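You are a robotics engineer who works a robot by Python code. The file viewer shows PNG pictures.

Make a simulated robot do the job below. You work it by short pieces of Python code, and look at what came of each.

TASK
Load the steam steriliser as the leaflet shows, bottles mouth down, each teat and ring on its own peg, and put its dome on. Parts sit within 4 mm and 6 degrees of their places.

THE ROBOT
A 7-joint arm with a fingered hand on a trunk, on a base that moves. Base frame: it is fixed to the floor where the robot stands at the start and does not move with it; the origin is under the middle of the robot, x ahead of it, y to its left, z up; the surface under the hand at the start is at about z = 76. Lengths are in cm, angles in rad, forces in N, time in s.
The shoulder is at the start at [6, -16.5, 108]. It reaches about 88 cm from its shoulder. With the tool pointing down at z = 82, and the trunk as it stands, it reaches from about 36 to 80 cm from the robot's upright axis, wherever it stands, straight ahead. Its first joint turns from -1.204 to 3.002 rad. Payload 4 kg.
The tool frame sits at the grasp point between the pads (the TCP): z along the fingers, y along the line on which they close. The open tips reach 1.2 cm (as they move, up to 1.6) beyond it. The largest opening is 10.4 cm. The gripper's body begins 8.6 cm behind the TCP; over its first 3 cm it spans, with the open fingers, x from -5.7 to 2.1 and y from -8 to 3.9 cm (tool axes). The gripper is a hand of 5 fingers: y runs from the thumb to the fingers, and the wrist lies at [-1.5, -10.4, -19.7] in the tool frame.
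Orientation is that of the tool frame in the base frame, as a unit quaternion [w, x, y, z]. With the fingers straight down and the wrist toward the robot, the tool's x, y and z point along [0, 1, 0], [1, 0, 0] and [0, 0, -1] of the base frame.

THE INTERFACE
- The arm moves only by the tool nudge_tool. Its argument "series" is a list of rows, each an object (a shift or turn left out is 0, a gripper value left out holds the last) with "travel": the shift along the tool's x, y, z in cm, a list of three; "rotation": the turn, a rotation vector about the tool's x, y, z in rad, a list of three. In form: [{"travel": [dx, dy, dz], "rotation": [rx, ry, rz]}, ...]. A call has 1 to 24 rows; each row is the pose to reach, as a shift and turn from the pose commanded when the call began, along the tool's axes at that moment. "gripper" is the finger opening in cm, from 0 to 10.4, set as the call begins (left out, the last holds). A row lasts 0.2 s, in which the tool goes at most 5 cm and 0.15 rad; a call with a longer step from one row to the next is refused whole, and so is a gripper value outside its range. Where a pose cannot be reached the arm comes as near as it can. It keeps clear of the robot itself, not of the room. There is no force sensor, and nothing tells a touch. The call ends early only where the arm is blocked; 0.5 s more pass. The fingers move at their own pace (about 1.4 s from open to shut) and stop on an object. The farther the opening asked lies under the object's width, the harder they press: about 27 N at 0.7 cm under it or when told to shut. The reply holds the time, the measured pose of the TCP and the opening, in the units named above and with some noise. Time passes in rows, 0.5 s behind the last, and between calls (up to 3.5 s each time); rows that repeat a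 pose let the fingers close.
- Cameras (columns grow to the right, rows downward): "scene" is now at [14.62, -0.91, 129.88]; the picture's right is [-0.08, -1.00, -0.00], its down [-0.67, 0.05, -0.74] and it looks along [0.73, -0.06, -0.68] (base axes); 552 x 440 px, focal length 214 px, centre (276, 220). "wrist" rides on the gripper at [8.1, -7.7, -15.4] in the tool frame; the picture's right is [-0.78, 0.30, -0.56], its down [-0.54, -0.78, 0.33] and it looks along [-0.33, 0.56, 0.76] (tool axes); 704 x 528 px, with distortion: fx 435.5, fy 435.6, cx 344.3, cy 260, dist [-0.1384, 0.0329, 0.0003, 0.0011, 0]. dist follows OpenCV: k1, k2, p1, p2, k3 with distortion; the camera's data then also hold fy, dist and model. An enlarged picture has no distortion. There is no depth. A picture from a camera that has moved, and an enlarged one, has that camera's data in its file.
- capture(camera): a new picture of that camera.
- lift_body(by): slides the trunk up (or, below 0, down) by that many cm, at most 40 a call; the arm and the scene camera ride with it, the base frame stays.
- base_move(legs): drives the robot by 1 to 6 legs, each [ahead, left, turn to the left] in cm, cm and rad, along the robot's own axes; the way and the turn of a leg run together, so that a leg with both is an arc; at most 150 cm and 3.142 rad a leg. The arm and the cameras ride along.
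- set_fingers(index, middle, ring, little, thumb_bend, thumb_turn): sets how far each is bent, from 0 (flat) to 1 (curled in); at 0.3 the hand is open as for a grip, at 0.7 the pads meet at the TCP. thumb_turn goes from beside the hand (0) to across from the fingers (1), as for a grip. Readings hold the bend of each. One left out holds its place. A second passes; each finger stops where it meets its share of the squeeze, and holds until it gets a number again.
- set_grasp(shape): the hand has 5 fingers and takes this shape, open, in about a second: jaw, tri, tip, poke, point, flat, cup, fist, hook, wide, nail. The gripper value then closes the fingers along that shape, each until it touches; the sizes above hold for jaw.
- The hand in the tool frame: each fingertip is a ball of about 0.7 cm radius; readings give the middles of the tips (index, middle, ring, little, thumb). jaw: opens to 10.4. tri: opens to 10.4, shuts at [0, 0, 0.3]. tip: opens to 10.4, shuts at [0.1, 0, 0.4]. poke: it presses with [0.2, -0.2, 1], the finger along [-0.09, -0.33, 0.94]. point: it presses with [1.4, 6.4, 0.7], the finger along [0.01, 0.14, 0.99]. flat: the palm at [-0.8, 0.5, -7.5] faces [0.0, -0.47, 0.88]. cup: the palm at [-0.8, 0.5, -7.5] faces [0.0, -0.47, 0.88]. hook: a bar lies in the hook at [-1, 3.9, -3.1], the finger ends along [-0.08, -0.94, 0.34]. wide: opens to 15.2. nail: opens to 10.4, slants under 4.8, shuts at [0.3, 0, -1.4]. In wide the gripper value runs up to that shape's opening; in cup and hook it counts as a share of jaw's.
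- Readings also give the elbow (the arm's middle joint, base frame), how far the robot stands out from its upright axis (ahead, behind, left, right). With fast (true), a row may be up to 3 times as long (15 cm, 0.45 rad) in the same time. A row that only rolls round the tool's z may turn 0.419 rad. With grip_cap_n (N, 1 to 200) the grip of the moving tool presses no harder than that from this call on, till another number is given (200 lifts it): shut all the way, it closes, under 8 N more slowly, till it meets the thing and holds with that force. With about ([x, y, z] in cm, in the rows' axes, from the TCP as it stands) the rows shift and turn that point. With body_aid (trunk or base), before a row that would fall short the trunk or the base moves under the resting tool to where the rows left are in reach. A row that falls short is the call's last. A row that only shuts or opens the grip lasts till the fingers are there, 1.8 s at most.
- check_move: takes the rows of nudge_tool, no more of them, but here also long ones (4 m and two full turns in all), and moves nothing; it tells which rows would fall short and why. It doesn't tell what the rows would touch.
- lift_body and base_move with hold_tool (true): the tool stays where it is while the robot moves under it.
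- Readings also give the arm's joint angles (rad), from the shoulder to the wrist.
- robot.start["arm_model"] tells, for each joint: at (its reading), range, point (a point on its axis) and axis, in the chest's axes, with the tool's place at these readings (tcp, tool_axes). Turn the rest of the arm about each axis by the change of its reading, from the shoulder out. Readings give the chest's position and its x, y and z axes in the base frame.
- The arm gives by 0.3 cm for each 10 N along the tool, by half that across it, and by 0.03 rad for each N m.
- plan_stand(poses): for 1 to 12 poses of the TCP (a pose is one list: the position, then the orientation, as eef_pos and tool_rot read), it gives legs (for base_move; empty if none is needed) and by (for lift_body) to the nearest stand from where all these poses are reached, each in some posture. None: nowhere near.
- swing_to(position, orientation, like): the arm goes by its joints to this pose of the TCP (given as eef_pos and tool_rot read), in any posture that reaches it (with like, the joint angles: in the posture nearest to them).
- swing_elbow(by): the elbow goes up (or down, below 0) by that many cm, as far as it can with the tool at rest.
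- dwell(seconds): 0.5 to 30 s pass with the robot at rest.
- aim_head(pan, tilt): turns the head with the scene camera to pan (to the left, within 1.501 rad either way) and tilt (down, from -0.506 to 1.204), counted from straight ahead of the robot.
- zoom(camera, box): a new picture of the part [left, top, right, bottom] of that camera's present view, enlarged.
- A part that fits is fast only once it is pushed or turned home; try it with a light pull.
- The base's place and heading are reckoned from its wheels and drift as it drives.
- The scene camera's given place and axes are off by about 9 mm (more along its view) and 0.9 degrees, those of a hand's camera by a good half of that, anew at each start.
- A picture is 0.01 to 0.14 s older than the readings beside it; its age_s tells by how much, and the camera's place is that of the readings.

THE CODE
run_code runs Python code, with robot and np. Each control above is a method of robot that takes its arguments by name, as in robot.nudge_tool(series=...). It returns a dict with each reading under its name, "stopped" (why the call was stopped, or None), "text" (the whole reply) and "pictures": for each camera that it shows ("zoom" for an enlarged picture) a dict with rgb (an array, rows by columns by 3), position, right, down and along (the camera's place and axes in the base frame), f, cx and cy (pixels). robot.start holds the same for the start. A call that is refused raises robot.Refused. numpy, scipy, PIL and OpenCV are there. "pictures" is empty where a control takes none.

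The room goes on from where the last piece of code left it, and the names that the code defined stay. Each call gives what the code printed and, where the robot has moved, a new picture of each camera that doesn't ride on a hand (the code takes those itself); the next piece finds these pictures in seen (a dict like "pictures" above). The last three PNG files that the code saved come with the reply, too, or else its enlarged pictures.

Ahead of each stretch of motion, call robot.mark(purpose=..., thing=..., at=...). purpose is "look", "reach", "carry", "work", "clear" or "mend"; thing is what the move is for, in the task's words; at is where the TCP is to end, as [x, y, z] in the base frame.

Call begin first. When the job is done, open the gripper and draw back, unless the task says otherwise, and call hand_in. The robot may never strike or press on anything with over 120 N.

Request:
begin()

```text
The code runs in /workdir/runs/start0.
time: 0.0
eef_pos: [52.11, 4.23, 104.23]
tool_rot: [-0.001, 0.707, 0.707, 0.0]
opening: 10.36
shape: jaw
bend: [0.3, 0.3, 0.3, 0.3, 0.3, 0.97]
fingertips: [[0.59, 5.85, 0.32], [-1.09, 5.92, 0.42], [-2.88, 5.89, 0.05], [-4.27, 5.64, -1.84], [-0.03, -5.91, 0.22]]
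joint angles: [1.688, 0.363, -1.206, 1.834, -2.021, 1.833, -1.822]
elbow: [38.22, -26.54, 112.43]
trunk travel left (down, up): [-57.5, 33.5]
robot x, y, heading: [-0.06, -0.02, -0.001]
stands out: [59.6, 24.0, 24.0, 33.8]
chest position: [0.3, -0.04, 108.06]
chest axes: [[1.0, 0.0, -0.0029], [0.0, 1.0, 0.0015], [0.0029, -0.0015, 1.0]]
head pan, tilt: [-0.079, 0.74]
at 0 s; pictures: scene
```

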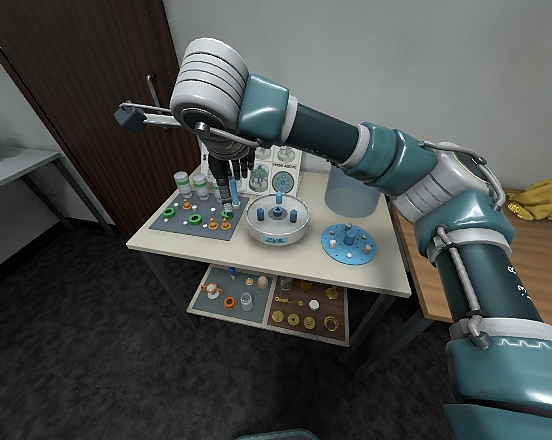

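```python
from PIL import Image
import cv2, json
print(robot.start.keys())
print(robot.start['arm_model'])
def save(p,name):
    Image.fromarray(np.asarray(p['rgb']).astype(np.uint8)).save(name)
def meta(p): return {k:v for k,v in p.items() if k!='rgb'}
r=robot.zoom(camera='scene',box=[130,130,410,300]); z0=r['pictures']['zoom']; save(z0,'z0.png'); print(meta(z0), z0['rgb'].shape)
r=robot.capture(camera='wrist'); w0=r['pictures']['wrist']; save(w0,'w0.png'); print(meta(w0))
print(r['text'])
```

```text
dict_keys(['stopped', 'text', 'time', 'eef_pos', 'tool_rot', 'opening', 'shape', 'bend', 'fingertips', 'joint angles', 'elbow', 'trunk travel left (down, up)', 'robot x, y, heading', 'stands out', 'chest position', 'chest axes', 'head pan, tilt', 'pictures', 'arm_model'])
{'at': [1.68721, 0.36216, -1.20585, 1.83452, -2.02161, 1.83294, -1.82212], 'range': [[-1.15192, 2.96706], [-0.40143, 2.56563], [-2.56563, 2.56563], [0.03491, 2.51327], [-2.86234, 2.86234], [-2.00713, 2.00713], [-3.00197, 3.00197]], 'point': [[5.69, -9.34, 0.02], [5.69, -16.34, 0.03], [15.16, -19.96, 1.17], [37.83, -26.64, 4.62], [40.13, -17.28, 8.62], [40.87, 3.09, 16.23], [44.2, 3.09, 11.85]], 'axis': [[0.0, -1.0, 0.0015], [0.119, -0.0014, -0.9929], [0.9285, -0.3541, 0.1118], [-0.2367, -0.3325, 0.9129], [0.0343, 0.9362, 0.3498], [-0.7708, 0.2475, -0.587], [0.6055, -0.0016, -0.7958]], 'slides': [False, False, False, False, False, False, False], 'tcp': [51.41, 4.55, -3.45], 'tool_axes': [[0.0, 1.0, -0.002], [1.0, 0.0, 0.0046], [0.0046, -0.002, -1.0]]}
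{'position': array([ 14.62,  -0.91, 129.88]), 'right': array([-0.0779, -0.997 , -0.0012]), 'down': array([-0.6743,  0.0536, -0.7365]), 'along': array([ 0.7343, -0.0565, -0.6765]), 'f': 422.8, 'cx': 287.8, 'cy': 229.9, 'age_s': 0.019} (440, 552, 3)
{'position': array([ 44.3 ,  12.31, 119.81]), 'right': array([ 0.2952, -0.7771,  0.5558]), 'down': array([-0.7772, -0.5337, -0.3334]), 'along': array([ 0.5557, -0.3335, -0.7615]), 'f': 435.5, 'cx': 344.3, 'cy': 260.0, 'fy': 435.6, 'dist': array([-0.1384,  0.0329,  0.0003,  0.0011,  0.    ]), 'model': 'radial', 'age_s': 0.028}
taken
at 0 s; pictures: z0.png, w0.png
```

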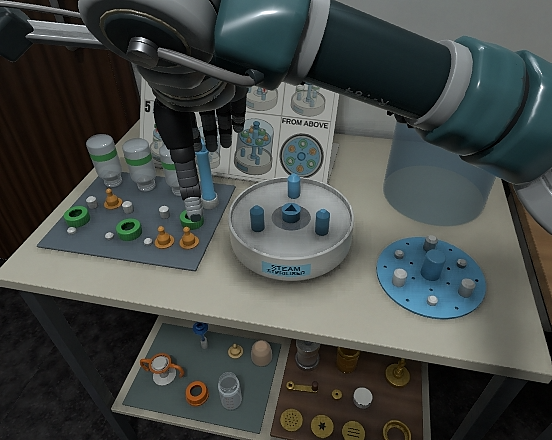

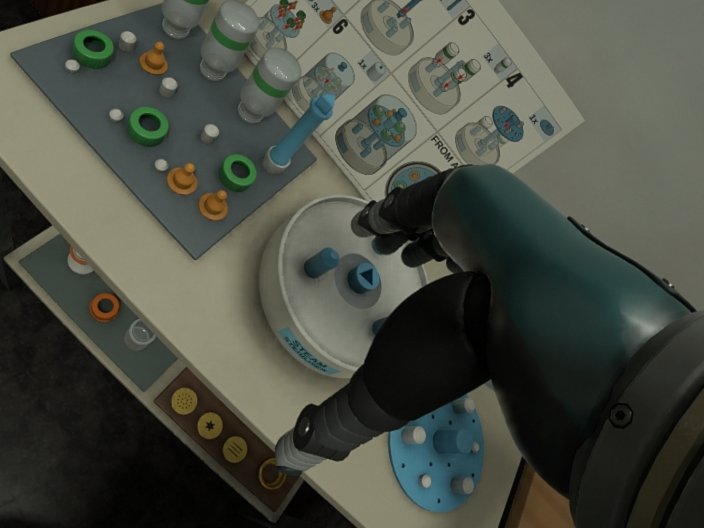

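```python
r=robot.zoom(camera='wrist',box=[240,0,590,230]); a=r['pictures']['zoom']; save(a,'a.png'); print(meta(a),a['rgb'].shape)
r=robot.zoom(camera='wrist',box=[20,0,360,260]); b=r['pictures']['zoom']; save(b,'b.png'); print(meta(b))
r=robot.zoom(camera='scene',box=[235,130,327,204]); c=r['pictures']['zoom']; save(c,'c.png'); print(meta(c))
```

```text
{'position': array([ 44.3 ,  12.31, 119.81]), 'right': array([ 0.2952, -0.7771,  0.5558]), 'down': array([-0.7772, -0.5337, -0.3334]), 'along': array([ 0.5557, -0.3335, -0.7615]), 'f': 805.7, 'cx': 205.2, 'cy': 554.5, 'age_s': 0.028} (525, 704, 3)
{'position': array([ 44.3 ,  12.31, 119.81]), 'right': array([ 0.2952, -0.7771,  0.5558]), 'down': array([-0.7772, -0.5337, -0.3334]), 'along': array([ 0.5557, -0.3335, -0.7615]), 'f': 773.7, 'cx': 665.2, 'cy': 524.7, 'age_s': 0.028}
{'position': array([ 14.62,  -0.91, 129.88]), 'right': array([-0.0779, -0.997 , -0.0012]), 'down': array([-0.6743,  0.0536, -0.7365]), 'along': array([ 0.7343, -0.0565, -0.6765]), 'f': 1275.1, 'cx': 246.3, 'cy': 535.1, 'age_s': 0.019}
at 0 s; pictures: a.png, b.png, c.png
```

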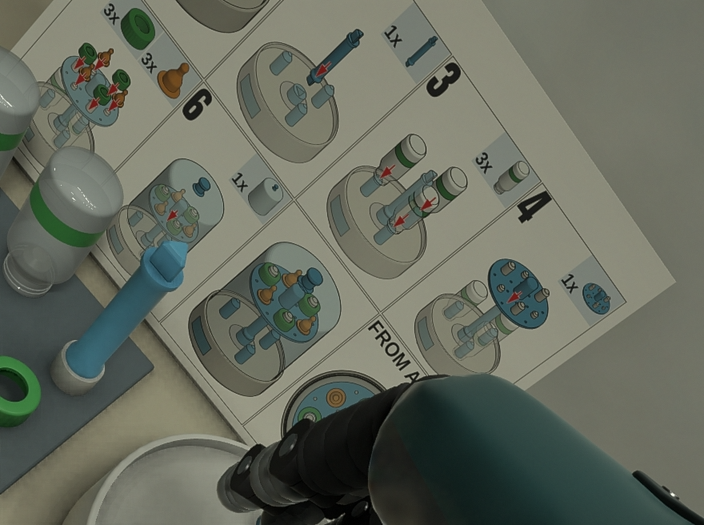

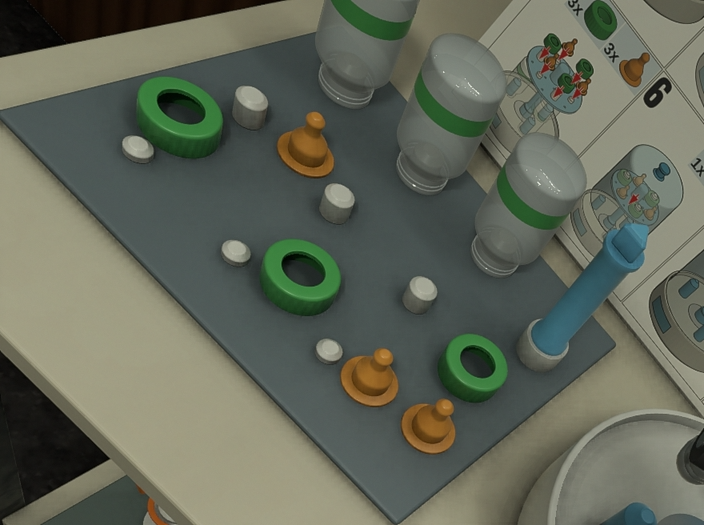

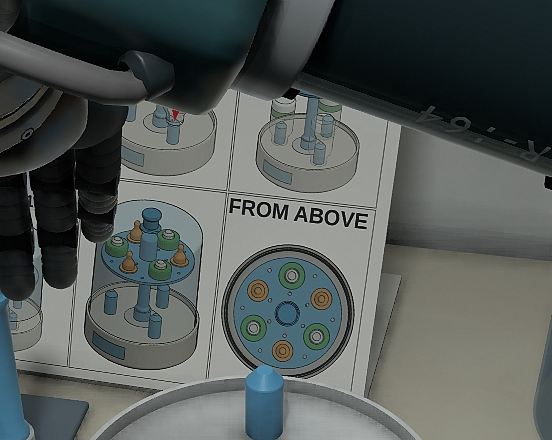

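```python
r=robot.zoom(camera='wrist',box=[340,0,500,120]); a=r['pictures']['zoom']; Image.fromarray(a['rgb']).rotate(50,expand=True,resample=Image.BICUBIC).save('a.png')
r=robot.zoom(camera='wrist',box=[240,0,400,120]); b=r['pictures']['zoom']; Image.fromarray(b['rgb']).rotate(50,expand=True,resample=Image.BICUBIC).save('b.png')
r=robot.zoom(camera='wrist',box=[420,40,580,170]); c=r['pictures']['zoom']; Image.fromarray(c['rgb']).rotate(50,expand=True,resample=Image.BICUBIC).save('c.png')
```

```text
at 0 s; pictures: a.png, b.png, c.png
```

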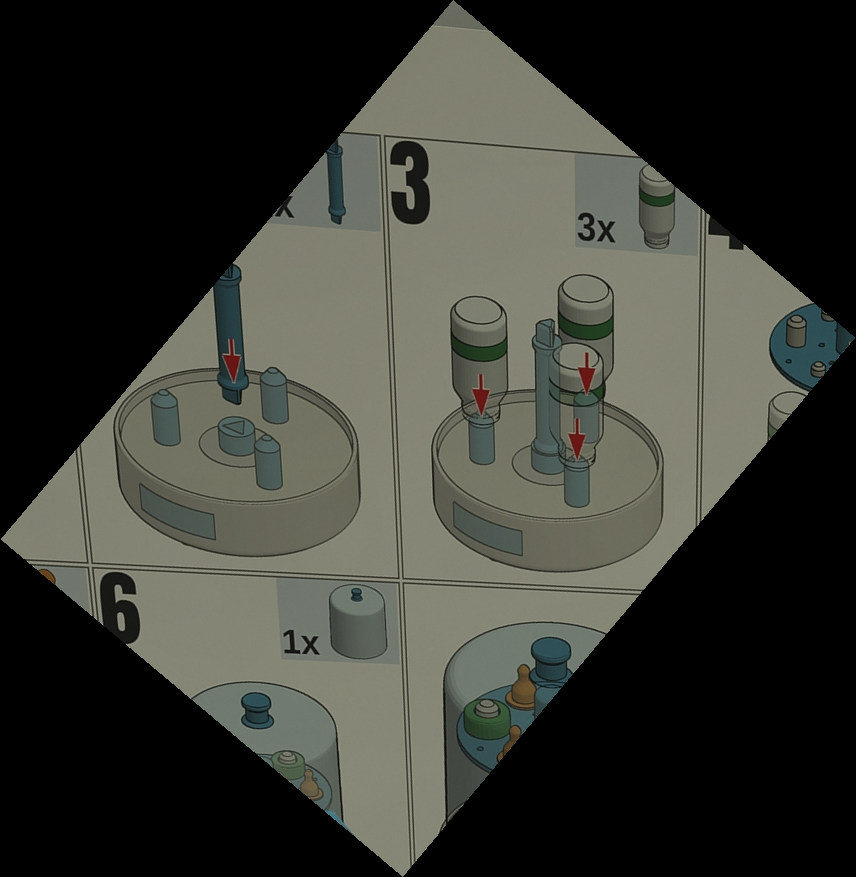

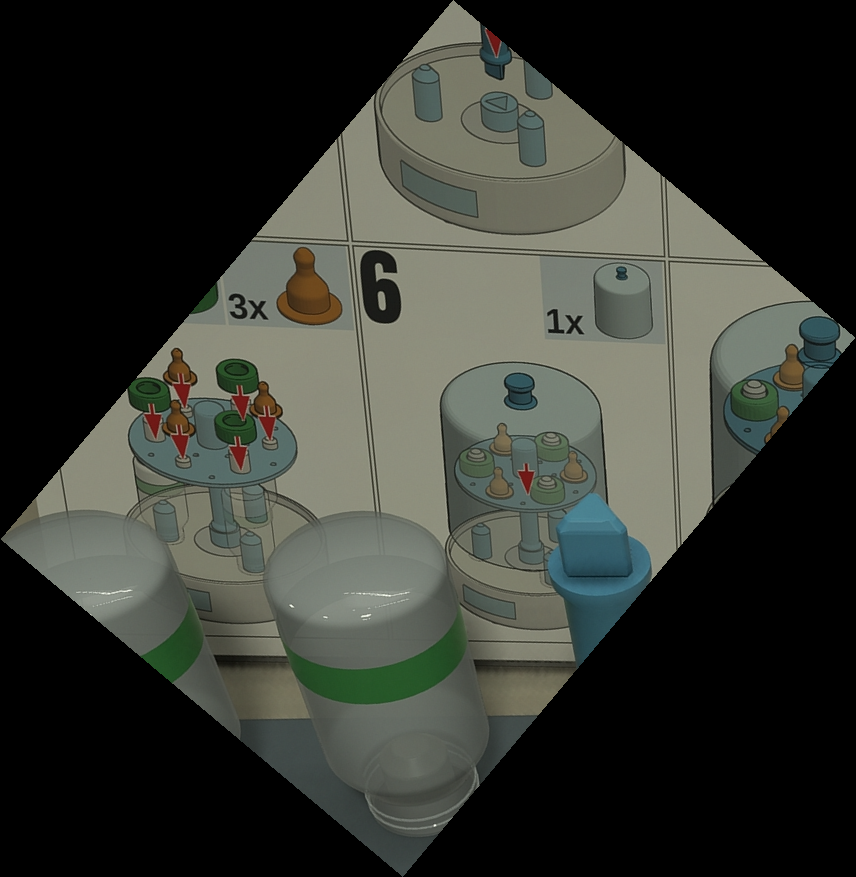

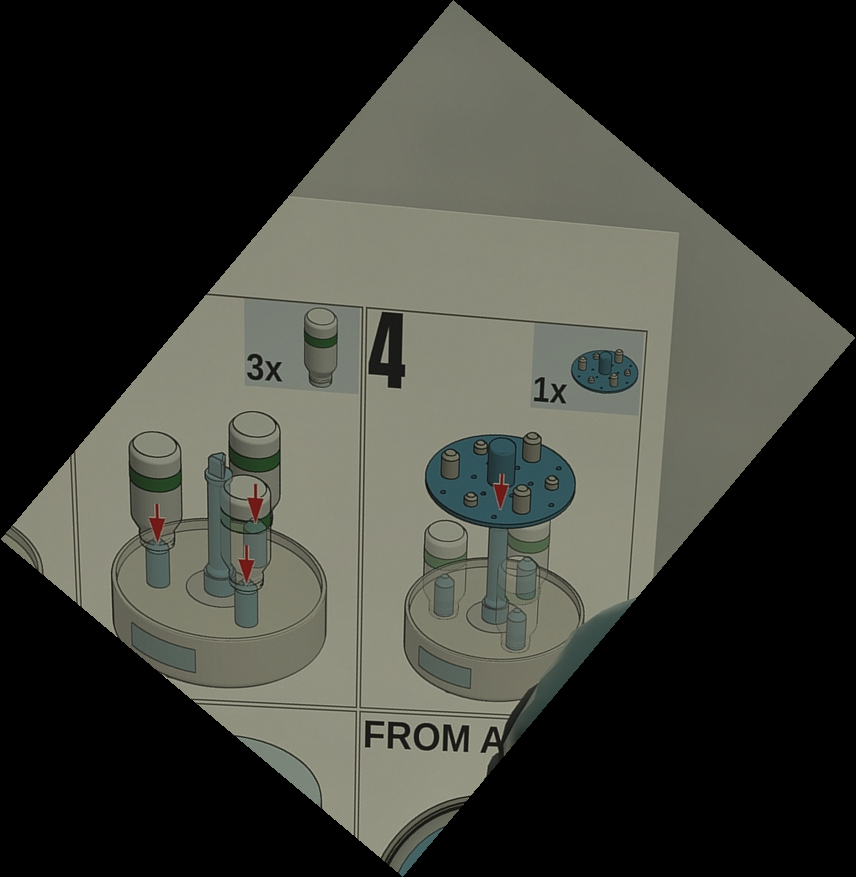

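```python
def zoom(cam,box,name=None):
    p=robot.zoom(camera=cam,box=list(box))['pictures']['zoom']
    if name: save(p,name)
    return p
s_base=zoom('scene',[232,182,324,256],'a.png'); print(meta(s_base))
s_tray=zoom('scene',[304,205,396,279],'b.png'); print(meta(s_tray))
s_mat=zoom('scene',[145,160,255,248],'c.png'); print(meta(s_mat))
```

```text
{'position': array([ 14.62,  -0.91, 129.88]), 'right': array([-0.0779, -0.997 , -0.0012]), 'down': array([-0.6743,  0.0536, -0.7365]), 'along': array([ 0.7343, -0.0565, -0.6765]), 'f': 1275.1, 'cx': 264.1, 'cy': 225.9, 'age_s': 0.019}
{'position': array([ 14.62,  -0.91, 129.88]), 'right': array([-0.0779, -0.997 , -0.0012]), 'down': array([-0.6743,  0.0536, -0.7365]), 'along': array([ 0.7343, -0.0565, -0.6765]), 'f': 1275.1, 'cx': -164.0, 'cy': 89.2, 'age_s': 0.019}
{'position': array([ 14.62,  -0.91, 129.88]), 'right': array([-0.0779, -0.997 , -0.0012]), 'down': array([-0.6743,  0.0536, -0.7365]), 'along': array([ 0.7343, -0.0565, -0.6765]), 'f': 1072.2, 'cx': 656.0, 'cy': 300.0, 'age_s': 0.019}
at 0 s; pictures: a.png, b.png, c.png
```

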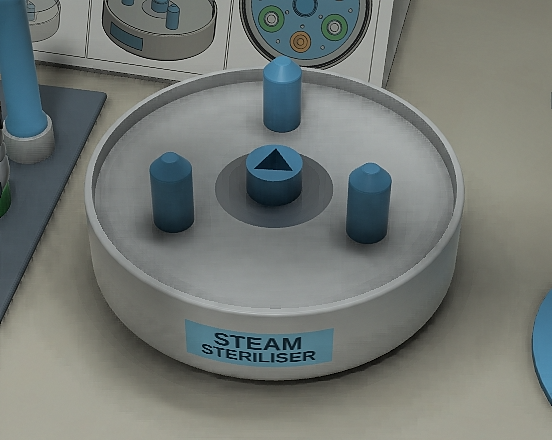

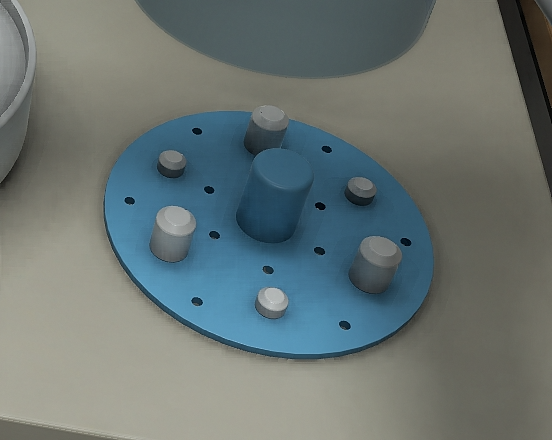

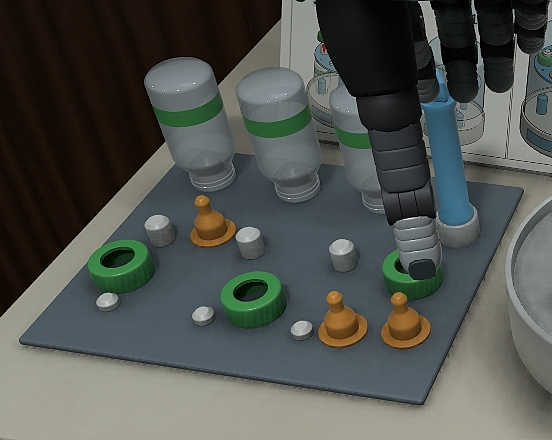

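```python
from scipy.spatial.transform import Rotation as Rot
from scipy.optimize import least_squares
from PIL import ImageDraw
import pickle
np.set_printoptions(precision=2,suppress=True,linewidth=150)
def q2R(q): return Rot.from_quat([q[1],q[2],q[3],q[0]]).as_matrix()
def R2q(R):
    q=Rot.from_matrix(R).as_quat(); return [float(q[3]),float(q[0]),float(q[1]),float(q[2])]
def camR(p):
    M=np.array([p['right'],p['down'],p['along']],float).T
    U,S,Vt=np.linalg.svd(M); return U@Vt
def ray_cam(p,uv):
    uv=np.asarray(uv,float)
    if 'dist' in p:
        K=np.array([[p['f'],0,p['cx']],[0,p['fy'],p['cy']],[0,0,1]])
        x=cv2.undistortPointsIter(uv.reshape(1,1,2),K,np.array(p['dist']),None,None,(3,50,1e-9)).ravel()
    else: x=np.array([(uv[0]-p['cx'])/p['f'],(uv[1]-p['cy'])/p['f']])
    return np.array([x[0],x[1],1.0])
def ray(p,uv):
    d=camR(p)@ray_cam(p,uv); return np.array(p['position'],float),d/np.linalg.norm(d)
def onz(p,uv,z):
    o,d=ray(p,uv); return o+d*(z-o[2])/d[2]
def tri(obs):
    A=np.zeros((3,3));b=np.zeros(3);rs=[]
    for p,uv in obs:
        o,d=ray(p,uv);M=np.eye(3)-np.outer(d,d);A+=M;b+=M@o;rs.append((o,M))
    X=np.linalg.solve(A,b);return X,[round(float(np.linalg.norm(M@(X-o))),2) for o,M in rs]
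w_stem=zoom('wrist',[240,80,360,190],'a.png'); print(meta(w_stem),w_stem['rgb'].shape)
w_base=zoom('wrist',[250,190,440,385],'b.png'); print(meta(w_base),w_base['rgb'].shape)
w_tray=zoom('wrist',[370,385,520,520],'c.png'); print(meta(w_tray),w_tray['rgb'].shape)
```

```text
{'position': array([ 44.3 ,  12.31, 119.81]), 'right': array([ 0.3 , -0.78,  0.56]), 'down': array([-0.78, -0.53, -0.33]), 'along': array([ 0.56, -0.33, -0.76]), 'f': 1974.3, 'cx': 560.4, 'cy': 843.3, 'age_s': 0.028} (525, 704, 3)
{'position': array([ 44.3 ,  12.31, 119.81]), 'right': array([ 0.3 , -0.78,  0.56]), 'down': array([-0.78, -0.53, -0.33]), 'along': array([ 0.56, -0.33, -0.76]), 'f': 1153.8, 'cx': 350.3, 'cy': 187.3, 'age_s': 0.028} (525, 704, 3)
{'position': array([ 44.3 ,  12.31, 119.81]), 'right': array([ 0.3 , -0.78,  0.56]), 'down': array([-0.78, -0.53, -0.33]), 'along': array([ 0.56, -0.33, -0.76]), 'f': 1495.0, 'cx': -16.3, 'cy': -434.3, 'age_s': 0.028} (525, 704, 3)
at 0 s; pictures: a.png, b.png, c.png
```

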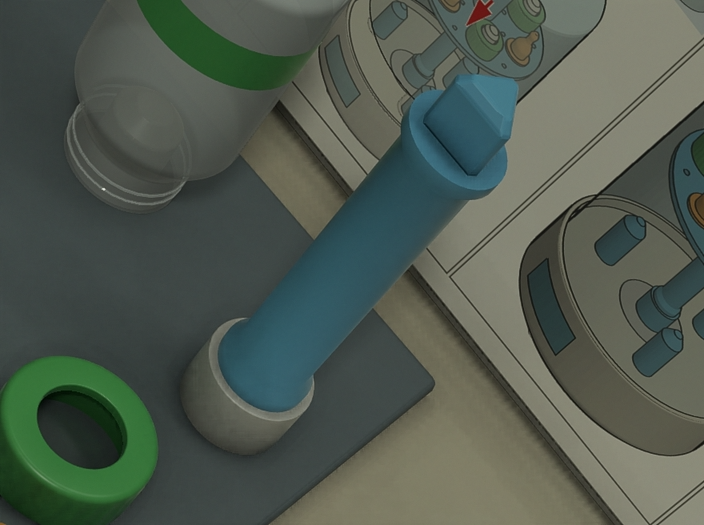

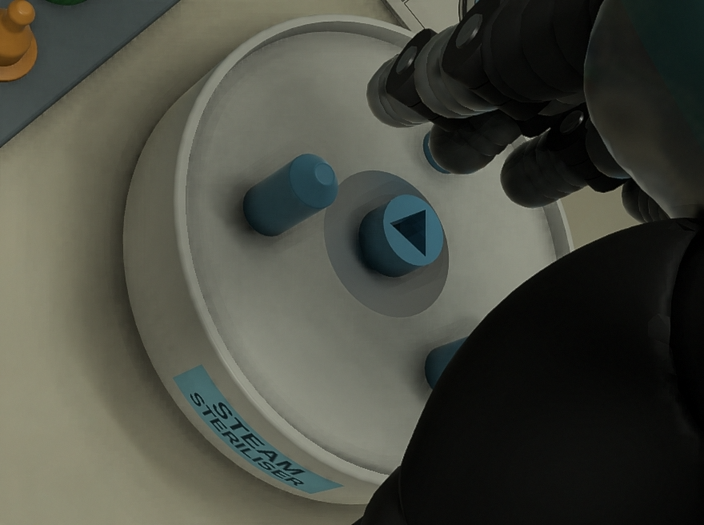

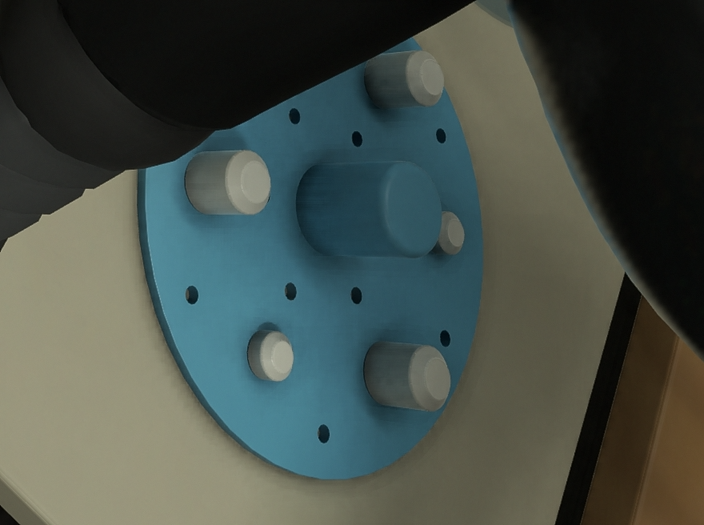

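```python
w_mat=zoom('wrist',[0,0,345,270],'a.png'); print(meta(w_mat))
P0={
'tri_a':[(s_base,(275,147)),(w_base,(426,209))],
'tri_l':[(s_base,(255,170)),(w_base,(389,223))],
'tri_r':[(s_base,(293,170)),(w_base,(426,256))],
'pegL':[(s_base,(170,157)),(w_base,(324,175))],
'tTallL':[(s_tray,(175,217)),(w_tray,(252,181))],
'tTallR':[(s_tray,(381,247)),(w_tray,(436,376))],
'tTallB':[(s_tray,(270,114)),(w_tray,(430,76))],
'tShortF':[(s_tray,(272,296)),(w_tray,(278,356))],
'tShortR':[(s_tray,(361,186)),(w_tray,(452,232))],
'h1':[(s_tray,(197,302)),(w_tray,(191,295))],
'h2':[(s_tray,(345,325)),(w_tray,(323,434))],
'h3':[(s_tray,(406,242)),(w_tray,(445,339))],
'h4':[(s_tray,(268,270)),(w_tray,(290,292))],
'h5':[(s_tray,(319,251)),(w_tray,(356,296))],
'h6':[(s_tray,(326,149)),(w_tray,(441,136))],
'h7':[(s_tray,(209,190)),(w_tray,(294,116))],
'hub':[(s_tray,(283,169)),(w_tray,(414,209))],
'matBR':[(s_mat,(524,189)),(w_stem,(435,383))],
'lab1':[(s_base,(185,319)),(w_base,(200,365))],
'lab2':[(s_base,(333,328)),(w_base,(344,487))],
}
for k,v in P0.items(): print(k,*tri(v))
```

```text
{'position': array([ 44.3 ,  12.31, 119.81]), 'right': array([ 0.3 , -0.78,  0.56]), 'down': array([-0.78, -0.53, -0.33]), 'along': array([ 0.56, -0.33, -0.76]), 'f': 740.9, 'cx': 687.1, 'cy': 506.3, 'age_s': 0.028}
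tri_a [70.56 -6.08 84.89] [0.49, 0.49]
tri_l [69.23 -4.89 84.43] [0.53, 0.53]
tri_r [68.86 -6.95 84.56] [0.48, 0.48]
pegL [67.27 -0.29 87.3 ] [0.56, 0.56]
tTallL [ 58.78 -22.64  79.02] [0.36, 0.36]
tTallR [ 55.98 -32.83  78.78] [0.26, 0.26]
tTallB [ 65.64 -29.96  79.42] [0.25, 0.25]
tShortF [ 54.56 -26.94  77.13] [0.31, 0.31]
tShortR [ 61.48 -34.26  77.45] [0.25, 0.25]
h1 [ 55.24 -23.37  76.21] [0.38, 0.38]
h2 [ 53.16 -30.58  76.1 ] [0.28, 0.28]
h3 [ 58.08 -35.76  76.4 ] [0.22, 0.22]
h4 [ 56.89 -27.68  76.35] [0.32, 0.32]
h5 [ 57.87 -30.82  76.44] [0.28, 0.28]
h6 [ 64.98 -33.67  76.9 ] [0.22, 0.22]
h7 [ 62.59 -26.07  76.71] [0.32, 0.32]
hub [ 60.1  -28.52  80.79] [0.3, 0.3]
matBR [83.7   3.84 79.6 ] [0.65, 0.65]
lab1 [61.06 -0.76 81.41] [0.66, 0.66]
lab2 [59.81 -8.31 81.35] [0.55, 0.55]
at 0 s; pictures: a.png
```

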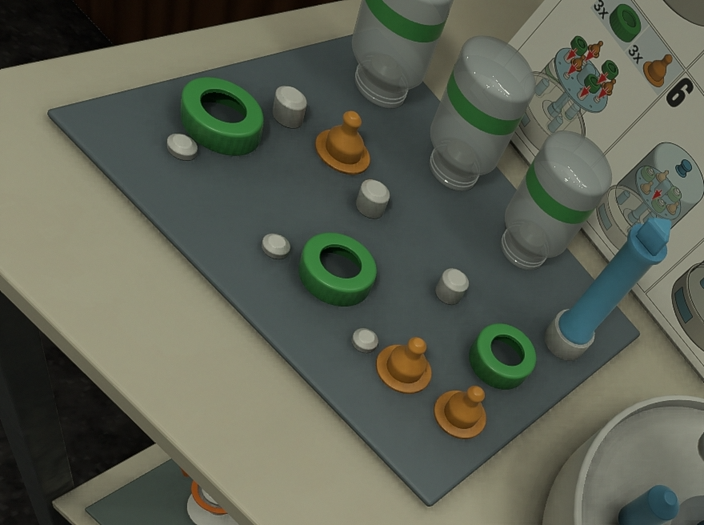

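```python
s0=robot.capture(camera='scene')['pictures']['scene']
P0.update({
'matFL':[(s_mat,(20,343)),(w_mat,(48,112))],
'matFR':[(s_mat,(422,404)),(w_mat,(429,505))],
'matBR':[(s_mat,(524,189)),(w_mat,(640,334))],
'ms1':[(s_mat,(107,299)),(w_mat,(182,144))],
'ms2':[(s_mat,(203,313)),(w_mat,(276,243))],
'ms3':[(s_mat,(301,327)),(w_mat,(366,338))],
'mt1':[(s_mat,(157,222)),(w_mat,(290,97))],
'mt2':[(s_mat,(248,234)),(w_mat,(374,190))],
'mt3':[(s_mat,(342,246)),(w_mat,(455,279))],
'teatA':[(s_mat,(202,202)),(w_mat,(352,119))],
'teatB':[(s_mat,(335,298)),(w_mat,(417,346))],
'teatC':[(s_mat,(399,299)),(w_mat,(476,394))],
'ringA':[(s_mat,(119,258)),(w_mat,(224,106))],
'ringB':[(s_mat,(251,291)),(w_mat,(341,261))],
})
groups={'holes':['h1','h2','h3','h4','h5','h6','h7'],'mat':['matFL','matFR','matBR'],'ms':['ms1','ms2','ms3'],'mt':['mt1','mt2','mt3'],'teat':['teatA','teatB','teatC'],'ring':['ringA','ringB'],'tri':['tri_a','tri_l','tri_r'],'tall':['tTallL','tTallR','tTallB'],'short':['tShortF','tShortR'],'lab':['lab1','lab2']}
names=list(P0)
def isw(p): return p['position'][0]>30
def res(x):
    cs,cw=x[:6],x[6:12];X=x[12:].reshape(-1,3);r=[]
    for k,n in enumerate(names):
        for p,uv in P0[n]:
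            c=cw if isw(p) else cs
            R=camR(p);o=p['position']+R@c[:3];R=R@Rot.from_rotvec(c[3:]).as_matrix()
            v=R.T@(X[k]-o);r+=list((v[:2]/v[2]-ray_cam(p,uv)[:2])*p['f']/1.2)
    for g in groups.values():
        z=np.array([X[names.index(n),2] for n in g]);r+=list((z-z.mean())/0.03)
    r.append((X[names.index('h1'),2]-X[names.index('matFL'),2])/0.25)
    r.append((X[names.index('matFL'),2]-76.3)/1.0)
    r+=list(cs[:3]/np.array([.5,.5,.8]))+list(cs[3:]/0.009)+list(cw[:3]/np.array([.3,.3,.45]))+list(cw[3:]/0.006)
    return np.array(r)
x0=np.r_[np.zeros(12),np.concatenate([tri(P0[n])[0] for n in names])]
S=least_squares(res,x0,loss='soft_l1')
print(S.x[:3],np.degrees(S.x[3:6]),S.x[6:9],np.degrees(S.x[9:12]),np.sqrt(np.mean(S.fun**2)))
X0=dict(zip(names,S.x[12:].reshape(-1,3)))
for n in names: print(n,X0[n])
cs0,cw0=S.x[:6].copy(),S.x[6:12].copy()
def corr(p,c):
    q=dict(p);R=camR(p);q['position']=p['position']+R@c[:3];R=R@Rot.from_rotvec(c[3:]).as_matrix();q['right'],q['down'],q['along']=R.T;return q
sc=corr(s0,cs0)
for uv in [(127,245),(411,295),(385,178)]: print('table',onz(sc,uv,76))
d1=zoom('scene',[310,140,410,230],'a.png')
d2=zoom('scene',[110,170,430,400],'b.png')
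```

```text
[ 0.31 -0.39  1.18] [-0.14  0.71  0.7 ] [-0.11  0.04 -0.41] [ 0.05 -0.19 -0.09] 0.33783230857691354
tri_a [72.45 -7.32 82.86]
tri_l [70.66 -5.9  82.85]
tri_r [70.35 -8.08 82.86]
pegL [68.88 -1.21 85.57]
tTallL [ 59.12 -23.52  78.24]
tTallR [ 56.11 -33.59  78.23]
tTallB [ 66.31 -31.27  78.24]
tShortF [ 54.69 -27.64  76.57]
tShortR [ 61.84 -35.35  76.56]
h1 [ 55.41 -24.05  75.67]
h2 [ 53.21 -31.18  75.67]
h3 [ 58.29 -36.68  75.67]
h4 [ 57.1  -28.49  75.67]
h5 [ 58.12 -31.72  75.67]
h6 [ 65.6  -35.03  75.67]
h7 [ 63.1  -27.15  75.67]
hub [ 60.46 -29.5   80.01]
matBR [88.22  2.88 75.64]
lab1 [61.75 -1.43 80.42]
lab2 [60.37 -9.1  80.43]
matFL [73.67 38.6  75.64]
matFR [65.03  9.8  75.64]
ms1 [76.37 32.92 76.81]
ms2 [74.23 25.72 76.81]
ms3 [72.08 18.5  76.81]
mt1 [83.66 30.85 77.95]
mt2 [81.5  23.63 77.95]
mt3 [79.37 16.37 77.95]
teatA [84.01 27.09 79.39]
teatB [71.99 15.64 79.39]
teatC [71.47 11.22 79.39]
ringA [79.95 32.77 77.68]
ringB [75.28 22.29 77.68]
table [66.05 42.84 76.  ]
table [ 40.54 -39.62  76.  ]
table [ 97.02 -59.89  76.  ]
at 0 s; pictures: a.png, b.png
```

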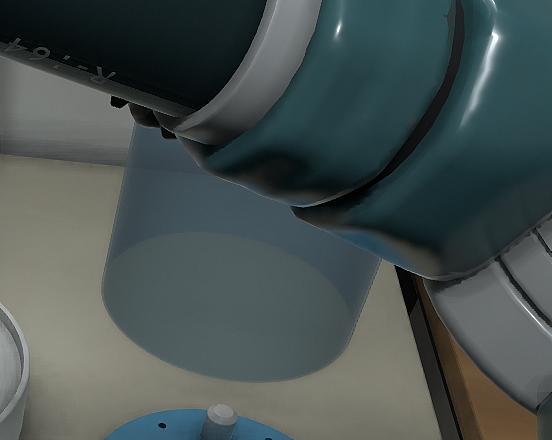

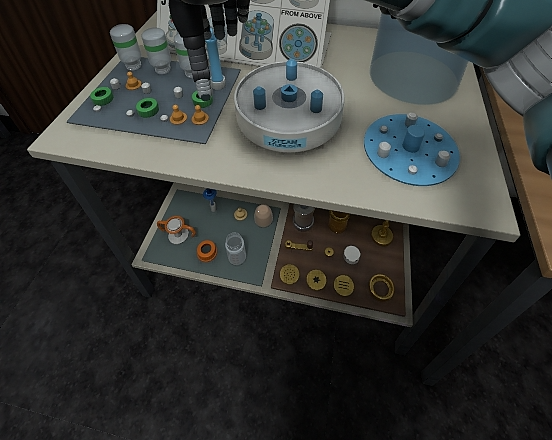

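```python
wm=corr(w_mat,cw0); ws=corr(w_stem,cw0); sm=corr(s_mat,cs0); dd=corr(d1,cs0); sb=corr(s_base,cs0); st=corr(s_tray,cs0)
zm=75.64
for n,uv in [('b1',(381,86)),('b2',(454,169)),('b3',(524,247)),('holder',(568,340))]: print(n,onz(wm,uv,zm+0.2))
print('b1 top',tri([(wm,(381,86)),(sm,(212,176))]), tri([(wm,(497,66)),(sm,(270,85))]))
print('ringC',onz(wm,(507,351),77.68))
def fitcircle(pts):
    pts=np.array(pts)[:,:2];A=np.c_[2*pts,np.ones(len(pts))];s=np.linalg.lstsq(A,(pts**2).sum(1),rcond=None)[0];r=np.sqrt(s[2]+s[0]**2+s[1]**2);return s[:2],r,np.linalg.norm(pts-s[:2],axis=1)-r
print('dome',fitcircle([onz(dd,u,75.3) for u in [(102,292),(140,346),(200,375),(265,382),(330,365),(357,330),(200,233),(130,250),(300,255)]]))
print('tray',fitcircle([onz(st,u,75.67) for u in [(105,200),(150,125),(235,111),(345,140),(433,255),(400,325),(305,354),(170,310)]]))
print('base rim',fitcircle([onz(sb,u,82.3) for u in [(85,195),(150,93),(400,98),(464,195),(400,282),(275,314),(150,282)]]))
# stem: top key tip
o,d=ray(ws,(495,90)); h=onz(ws,(266,366),77.9); print('holder top',h)
for z in (88,89,90,91,92): print(z,onz(ws,(495,92),z),onz(ws,(455,137),z))
AM=robot.start['arm_model']
AX=np.array(AM['axis'],float);AX/=np.linalg.norm(AX,axis=1)[:,None];PT=np.array(AM['point'],float);AT=np.array(AM['at']);RG=np.array(AM['range'])
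T0R=np.array(AM['tool_axes'],float).T;U,_,Vt=np.linalg.svd(T0R);T0R=U@Vt;T0p=np.array(AM['tcp'],float)
def fk(q,allp=False):
    R=np.eye(3);t=np.zeros(3);pts=[];axs=[]
    for i in range(7):
        pts.append(R@PT[i]+t);axs.append(R@AX[i])
        Ri=Rot.from_rotvec(AX[i]*(q[i]-AT[i])).as_matrix()
        t=t+R@(PT[i]-Ri@PT[i]);R=R@Ri
    p=R@T0p+t;Rt=R@T0R
    return (p,Rt,np.array(pts),np.array(axs)) if allp else (p,Rt)
def ik(p,R,q0,mid=0.02):
    def f(q):
        a,b=fk(q);return np.r_[(a-p),30*Rot.from_matrix(R.T@b).as_rotvec(),mid*(q-RG.mean(1))/(RG[:,1]-RG[:,0])*4]
    s=least_squares(f,np.clip(q0,RG[:,0]+.06,RG[:,1]-.06),bounds=(RG[:,0]+.05,RG[:,1]-.05),max_nfev=60)
    return s.x,np.linalg.norm(s.fun[:6])
def Rz(a): return Rot.from_rotvec([0,0,a]).as_matrix()
RD=np.array([[0,1,0],[1,0,0],[0,0,-1.]]).T
def down(yaw_deg): return Rz(np.radians(yaw_deg))@RD
print(fk(AT))
```

```text
b1 [92.04 28.71 75.84]
b2 [89.86 21.39 75.84]
b3 [87.81 14.12 75.84]
holder [82.77  7.66 75.84]
b1 top (array([90.57, 28.26, 77.17]), [0.04, 0.04]) (array([89.81, 21.53, 85.69]), [0.12, 0.12])
ringC [77.04 11.01 77.68]
dome (array([ 82.16, -38.03]), np.float64(10.20601753110877), array([ 0.17,  0.04,  0.09, -0.11, -0.15,  0.05, -0.16, -0.16,  0.22]))
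tray (array([ 60.59, -29.51]), np.float64(8.931264028391634), array([-0.15,  0.18, -0.1 ,  0.03, -0.02, -0.03,  0.06,  0.03]))
base rim (array([70.65, -6.99]), np.float64(10.73787189203785), array([-0.07,  0.11, -0.1 ,  0.04,  0.01,  0.06, -0.06]))
holder top [82.49  7.82 77.9 ]
88 [85.17  7.56 88.  ] [82.89  7.87 88.  ]
89 [83.88  7.72 89.  ] [81.68  8.02 89.  ]
90 [82.6   7.87 90.  ] [80.46  8.16 90.  ]
91 [81.32  8.03 91.  ] [79.25  8.31 91.  ]
92 [80.03  8.18 92.  ] [78.04  8.45 92.  ]
(array([51.41,  4.55, -3.45]), array([[ 0.,  1.,  0.],
       [ 1.,  0., -0.],
       [-0.,  0., -1.]]))
at 0 s; pictures: none, as the robot has not moved
```

```python
wc=corr(w0,cw0)
print('leaflet bottom',onz(wm,(700,378),75.3),onz(wm,(600,268),75.3))
th=np.radians(-17);U_=np.array([np.cos(th),np.sin(th),0]);V_=np.array([-np.sin(th),np.cos(th),0])
tg={'stem':(82.5,7.8,85),'ster':(70.7,-7,92),'b1':(92,28.7,84),'b1hi':(92,28.7,95),'b3':(87.8,14.1,84),'tray':(60.5,-29.5,78.5),'trayon':(70.7,-7,100),'ringA':(80,32.8,76.7),'teatC':(71.5,11.2,77.5),'dome':(82.2,-38,99),'domehi':(76,-22,122),'domeon':(70.7,-7,105)}
for n,p in tg.items(): print(n,round(np.dot(p,U_),1),round(np.dot(p,V_),1))
def margin(q): return np.min(np.minimum(q-RG[:,0],RG[:,1]-q))
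def test(u,v,hd,zc,yaws):
    Rb=Rz(np.radians(hd));o=u*U_+v*V_+np.array([0,0,zc])
    for n,p in tg.items():
        s=''
        for y in yaws:
            q,e=ik(Rb.T@(np.array(p)-o),Rb.T@down(y),AT)
            s+=' %5.2f'%margin(q) if e<0.3 else '   -  '
        print('%8s'%n,s)
yaws=[-60,-40,-17,0,20,40,60,73,90,110,130]
print(yaws)
test(18,22,-17,108,yaws)
```

```text
leaflet bottom [88.7  -3.65 75.3 ] [91.79  8.36 75.3 ]
stem 76.6 31.6
ster 69.7 14.0
b1 79.6 54.3
b1hi 79.6 54.3
b3 79.8 39.2
tray 66.5 -10.5
trayon 69.7 14.0
ringA 66.9 54.8
teatC 65.1 31.6
dome 89.7 -12.3
domehi 79.1 1.2
domeon 69.7 14.0
[-60, -40, -17, 0, 20, 40, 60, 73, 90, 110, 130]
    stem   0.34  0.33  0.64  0.69  0.56   -     -     -     -     -     -  
    ster   0.22  0.28  0.41  0.43  0.33   -     -     -     -     -     -  
      b1    -     -     -     -     -     -     -     -     -     -     -  
    b1hi    -     -     -     -     -     -     -     -     -     -     -  
      b3   0.11  0.24  0.38  0.47  0.52   -     -     -     -     -     -  
    tray   0.38  0.42  0.48  0.12   -     -     -     -     -     -     -  
  trayon   0.15  0.27  0.36  0.49  0.31   -     -     -     -     -     -  
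   ringA    -     -     -    0.07  0.14  0.20   -     -     -     -     -  
   teatC   0.23  0.28  0.48  0.42  0.49  0.42   -     -     -     -     -  
    dome   0.57  0.56  0.05   -     -     -     -     -     -     -     -  
  domehi   0.13  0.22  0.31  0.06   -     -     -     -     -     -     -  
  domeon   0.11  0.23  0.31  0.51  0.28   -     -     -     -     -     -
at 0 s; pictures: none, as the robot has not moved
```

```python
def rodr(a,t):
    K=np.array([[0,-a[2],a[1]],[a[2],0,-a[0]],[-a[1],a[0],0]]);return np.eye(3)+np.sin(t)*K+(1-np.cos(t))*K@K
def fk(q,allp=False):
    R=np.eye(3);t=np.zeros(3);pts=[];axs=[]
    for i in range(7):
        pts.append(R@PT[i]+t);axs.append(R@AX[i])
        Ri=rodr(AX[i],q[i]-AT[i]);t=t+R@(PT[i]-Ri@PT[i]);R=R@Ri
    p=R@T0p+t;Rt=R@T0R
    return (p,Rt,np.array(pts),np.array(axs)) if allp else (p,Rt)
def ik(p,R,q0,it=60):
    q=np.array(q0,float);mid=RG.mean(1);half=(RG[:,1]-RG[:,0])/2
    for k in range(it):
        a,b,pts,axs=fk(q,True)
        e=np.r_[p-a,30*cv2.Rodrigues(R@b.T)[0].ravel()]
        J=np.r_[np.cross(axs,a-pts).T,30*axs.T]
        Ji=J.T@np.linalg.inv(J@J.T+4*np.eye(6))
        n=np.linalg.norm(e);dq=Ji@(e*min(1,10/max(n,1e-9)))
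        if k<it-15:
            g=-((q-mid)/half)**5*0.4;dq+=g-Ji@(J@g)
        q=np.clip(q+dq,RG[:,0]+.03,RG[:,1]-.03)
    return q,n
def test(u,v,hd,zc,yaws,show=None):
    Rb=Rz(np.radians(hd));o=u*U_+v*V_+np.array([0,0,zc])
    print('stand',u,v,hd,zc,yaws)
    for n,p in tg.items():
        s=''
        for y in yaws:
            q,e=ik(Rb.T@(np.array(p)-o),Rb.T@down(y),AT)
            s+=' %5.2f'%margin(q) if e<0.3 else '   -  '
        print('%8s'%n,s)
yaws=[-60,-40,-17,0,20,40,60,73,90,110]
test(22,26,-17,108,yaws)
test(22,26,-17,118,yaws)
test(24,30,-17,118,yaws)
```

```text
stand 22 26 -17 108 [-60, -40, -17, 0, 20, 40, 60, 73, 90, 110]
    stem   0.44  0.56  0.69  0.67  0.70  0.09   -     -     -     -  
    ster   0.36  0.29  0.25  0.28  0.32   -     -     -     -     -  
      b1    -     -    0.06  0.16  0.23  0.11   -     -     -     -  
    b1hi    -     -    0.06  0.16  0.24  0.07   -     -     -     -  
      b3   0.26  0.38  0.52  0.60  0.67  0.08   -     -     -     -  
    tray   0.35  0.36  0.44   -     -     -     -     -     -     -  
  trayon   0.32  0.35  0.32  0.35  0.28   -     -     -     -     -  
   ringA    -     -    0.06  0.16  0.26  0.31  0.09   -     -     -  
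   teatC   0.42  0.48  0.38  0.35  0.36  0.43   -     -     -     -  
    dome   0.63  0.59  0.05   -     -     -     -     -     -     -  
  domehi   0.21  0.31  0.37  0.06   -     -     -     -     -     -  
  domeon   0.29  0.37  0.39  0.42  0.26   -     -     -     -     -  
stand 22 26 -17 118 [-60, -40, -17, 0, 20, 40, 60, 73, 90, 110]
    stem   0.46  0.57  0.49  0.47  0.63  0.17   -     -     -     -  
    ster   0.38  0.30  0.27  0.29  0.37   -     -     -     -     -  
      b1    -     -     -    0.12  0.20  0.07   -     -     -     -  
    b1hi    -     -    0.06  0.16  0.24  0.11   -     -     -     -  
      b3   0.24  0.35  0.48  0.55  0.63  0.10   -     -     -     -  
    tray   0.19  0.18  0.39  0.13   -     -     -     -     -     -  
  trayon   0.36  0.28  0.25  0.28  0.33   -     -     -     -     -  
   ringA    -     -    0.04  0.13  0.23  0.28  0.05   -     -     -  
   teatC   0.41  0.42  0.25  0.13  0.18  0.42  0.16   -     -     -  
    dome   0.75  0.69  0.10   -     -     -     -     -     -     -  
  domehi   0.29  0.40  0.50  0.15   -     -     -     -     -     -  
  domeon   0.35  0.30  0.27  0.30  0.30   -     -     -     -     -  
stand 24 30 -17 118 [-60, -40, -17, 0, 20, 40, 60, 73, 90, 110]
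    stem   0.47  0.55  0.43  0.42  0.59  0.18   -     -     -     -  
    ster   0.28  0.21  0.20  0.24  0.27   -     -     -     -     -  
      b1    -    0.03  0.17  0.26  0.34  0.26   -     -     -     -  
    b1hi    -    0.06  0.20  0.29  0.37  0.23   -     -     -     -  
      b3   0.36  0.47  0.52  0.49  0.64  0.18   -     -     -     -  
    tray   0.19  0.19  0.45   -     -     -     -     -     -     -  
  trayon   0.26  0.19  0.18  0.22  0.21   -     -     -     -     -  
   ringA    -    0.03  0.14  0.23  0.31  0.41  0.32   -     -     -  
   teatC   0.38  0.38  0.16  0.05  0.14  0.40  0.16   -     -     -  
    dome   0.77  0.61   -     -     -     -     -     -     -     -  
  domehi   0.26  0.38  0.42  0.08   -     -     -     -     -     -  
  domeon   0.28  0.21  0.20  0.24  0.19   -     -     -     -     -
at 0 s; pictures: none, as the robot has not moved
```

```python
C=np.array([70.7,-7,0])
tg={'stem':(82.5,7.8,85),'ster':(70.7,-7,92),'b1':(92,28.7,84),'b3':(87.8,14.1,84),'pegB':C+5.9*U_+[0,0,90],'pegL':C-2.95*U_+5.1*V_+[0,0,90],'pegR':C-2.95*U_-5.1*V_+[0,0,90],'tray':(60.5,-29.5,78.5),'trayon':(70.7,-7,100),'ringA':(80,32.8,76.7),'teatC':(71.5,11.2,77.5),'dome':(82.2,-38,99),'domehi':(76,-22,122),'domeon':(70.7,-7,105)}
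yaws=[-107,-90,-75,-60,-40,-17,0,20,30,40,50,60]
test(21,26,-8,112,yaws)
test(21,24,-3,112,yaws)
Rb=Rz(np.radians(-8));o=21*U_+26*V_+np.array([0,0,112])
for y in [-90,-60,-17,20,40]:
    q,e=ik(Rb.T@(tg['pegB']-o),Rb.T@down(y),AT);print(y,q,round(e,2),fk(q,True)[2][3])
```

```text
stand 21 26 -8 112 [-107, -90, -75, -60, -40, -17, 0, 20, 30, 40, 50, 60]
    stem   0.23  0.30  0.37  0.43  0.54  0.59  0.57  0.66  0.48  0.15   -     -  
    ster   0.21  0.24  0.26  0.30  0.22  0.19  0.22  0.30  0.04   -     -     -  
      b1    -     -     -     -    0.10  0.25  0.35  0.43  0.45  0.20   -     -  
      b3   0.14  0.25  0.34  0.44  0.56  0.66  0.64  0.75  0.50  0.16   -     -  
    pegB   0.23  0.27  0.31  0.37  0.43  0.40  0.43  0.22   -     -     -     -  
    pegL   0.26  0.29  0.31  0.27  0.18  0.12  0.13  0.20  0.24  0.03   -     -  
    pegR   0.18  0.19  0.21  0.17  0.10  0.10  0.15  0.18   -     -     -     -  
    tray   0.29  0.42  0.39  0.33  0.31  0.47  0.56   -     -     -     -     -  
  trayon   0.15  0.19  0.22  0.26  0.25  0.23  0.26  0.28  0.04   -     -     -  
   ringA    -     -     -     -    0.10  0.22  0.31  0.42  0.46  0.49  0.48  0.21
   teatC   0.32  0.35  0.37  0.41  0.44  0.36  0.24  0.29  0.38  0.42  0.39  0.16
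    dome   0.29  0.40  0.51  0.63  0.61  0.07   -     -     -     -     -     -  
  domehi    -    0.03  0.08  0.15  0.26  0.37  0.10   -     -     -     -     -  
  domeon   0.10  0.15  0.18  0.22  0.31  0.28  0.31  0.27  0.04   -     -     -  
stand 21 24 -3 112 [-107, -90, -75, -60, -40, -17, 0, 20, 30, 40, 50, 60]
    stem   0.23  0.29  0.35  0.41  0.51  0.59  0.56  0.63  0.54  0.23   -     -  
    ster   0.19  0.21  0.23  0.26  0.19  0.15  0.18  0.26  0.11   -     -     -  
      b1    -     -     -     -    0.15  0.31  0.40  0.49  0.51  0.26   -     -  
      b3   0.14  0.24  0.33  0.42  0.55  0.66  0.62  0.74  0.56  0.23   -     -  
    pegB   0.20  0.24  0.28  0.33  0.39  0.36  0.39  0.29   -     -     -     -  
    pegL   0.24  0.27  0.29  0.25  0.15  0.09  0.10  0.16  0.20  0.10   -     -  
    pegR   0.15  0.16  0.17  0.13  0.06  0.06  0.10  0.19   -     -     -     -  
    tray   0.27  0.40  0.35  0.31  0.26  0.40  0.50   -     -     -     -     -  
  trayon   0.12  0.15  0.18  0.21  0.22  0.19  0.21  0.29  0.10   -     -     -  
   ringA    -     -     -    0.03  0.14  0.26  0.36  0.47  0.51  0.54  0.54  0.28
   teatC   0.32  0.34  0.37  0.39  0.43  0.37  0.24  0.26  0.35  0.40  0.44  0.21
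    dome   0.24  0.35  0.45  0.58  0.66  0.13   -     -     -     -     -     -  
  domehi    -     -    0.03  0.08  0.19  0.30  0.16   -     -     -     -     -  
  domeon   0.07  0.11  0.14  0.18  0.26  0.24  0.27  0.33  0.10   -     -     -  
-90 [ 1.91  0.65 -2.09  1.81 -1.75  1.74 -0.62] 0.0 [ 32.52 -35.5    8.59]
-60 [ 1.82  0.84 -1.95  2.01 -2.07  1.64 -1.05] 0.0 [ 29.28 -40.32   5.37]
-17 [ 1.52  1.12 -1.59  2.11 -2.23  1.29 -1.88] 0.0 [ 22.41 -46.01  -0.72]
20 [ 1.5   1.22 -1.56  1.99 -1.83  0.92 -2.78] 0.0 [ 19.24 -47.58  -0.87]
40 [ 1.21  1.18 -1.19  1.86 -1.56  1.02 -2.97] 11.5 [ 19.82 -47.01  -4.44]
at 0 s; pictures: none, as the robot has not moved
```

```python
goal=19.5*U_+26.5*V_;hd=np.radians(-10)
Vm=np.array([[np.sin(hd)/hd,-(1-np.cos(hd))/hd],[(1-np.cos(hd))/hd,np.sin(hd)/hd]])
leg=np.linalg.solve(Vm,goal[:2]);print(goal,leg)
end=goal+Rz(hd)@np.array([52.1,4.2,104.2])
robot.mark(purpose='reach',thing='stem',at=[float(v) for v in end])
r=robot.base_move(legs=[[float(leg[0]),float(leg[1]),float(hd)]])
print(r['text'])
last=r
```

```text
[26.4  19.64  0.  ] [24.61 21.89]
time: 2.6
eef_pos: [79.51, 14.96, 104.28]
tool_rot: [-0.002, 0.767, 0.642, -0.001]
opening: 10.36
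shape: jaw
bend: [0.3, 0.3, 0.3, 0.3, 0.3, 0.97]
fingertips: [[0.59, 5.85, 0.32], [-1.09, 5.92, 0.42], [-2.88, 5.89, 0.05], [-4.27, 5.64, -1.84], [-0.03, -5.91, 0.22]]
joint angles: [1.686, 0.363, -1.206, 1.833, -2.021, 1.833, -1.822]
elbow: [60.34, -13.24, 112.69]
trunk travel left (down, up): [-57.5, 33.5]
robot x, y, heading: [27.59, 20.01, -0.172]
stands out: [59.7, 24.0, 24.0, 33.8]
chest position: [27.85, 19.87, 107.91]
chest axes: [[0.9844, -0.1758, -0.003], [0.1758, 0.9844, 0.0013], [0.0028, -0.0018, 1.0]]
head pan, tilt: [-0.079, 0.74]
at 3 s; pictures: scene
```

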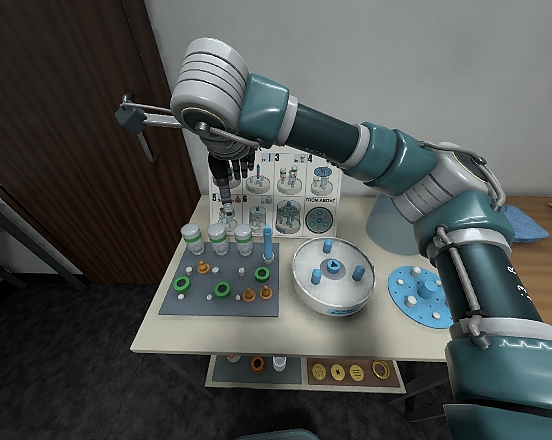

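```python
s1=seen['scene']
r=robot.capture(camera='wrist'); w1=r['pictures']['wrist']; save(w1,'a.png'); print(meta(w1)); print(r.keys())
s1_leaf=zoom('scene',[203,140,345,253],'b.png')
s1_mat=zoom('scene',[155,218,285,322],'c.png'); print(meta(s1_mat))
```

```text
{'position': array([ 73.29,  24.36, 119.77]), 'right': array([ 0.16, -0.82,  0.56]), 'down': array([-0.86, -0.39, -0.33]), 'along': array([ 0.49, -0.43, -0.76]), 'f': 435.5, 'cx': 344.3, 'cy': 260.0, 'fy': 435.6, 'dist': array([-0.14,  0.03,  0.  ,  0.  ,  0.  ]), 'model': 'radial', 'age_s': 0.025}
dict_keys(['stopped', 'text', 'taken', 'pictures'])
{'position': array([ 41.77,  16.5 , 129.88]), 'right': array([-0.25, -0.97, -0.  ]), 'down': array([-0.65,  0.17, -0.74]), 'along': array([ 0.71, -0.18, -0.68]), 'f': 907.2, 'cx': 512.9, 'cy': 8.5, 'age_s': 0.049}
at 3 s; pictures: a.png, b.png, c.png
```

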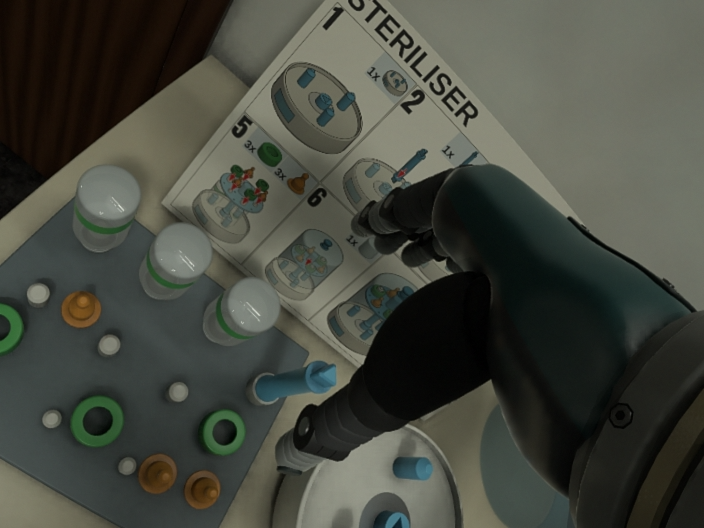

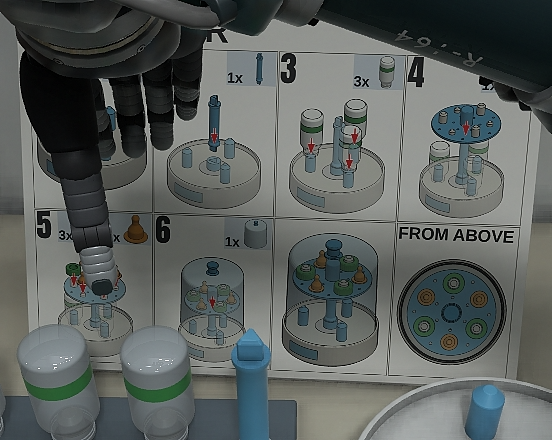

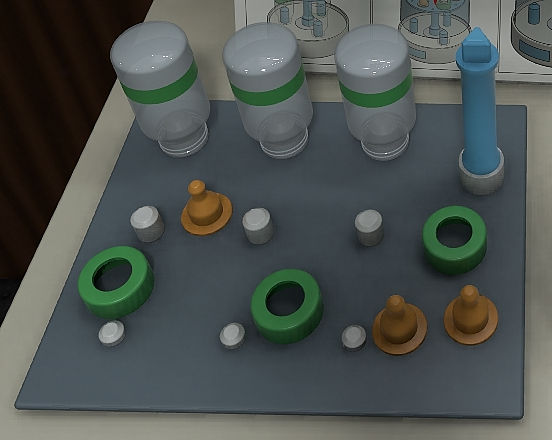

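```python
w1_stem=zoom('wrist',[235,335,355,425],'a.png')
w1_mat=zoom('wrist',[0,260,340,528],'b.png')
s1_base=zoom('scene',[286,232,382,320],'c.png')
```

```text
at 3 s; pictures: a.png, b.png, c.png
```

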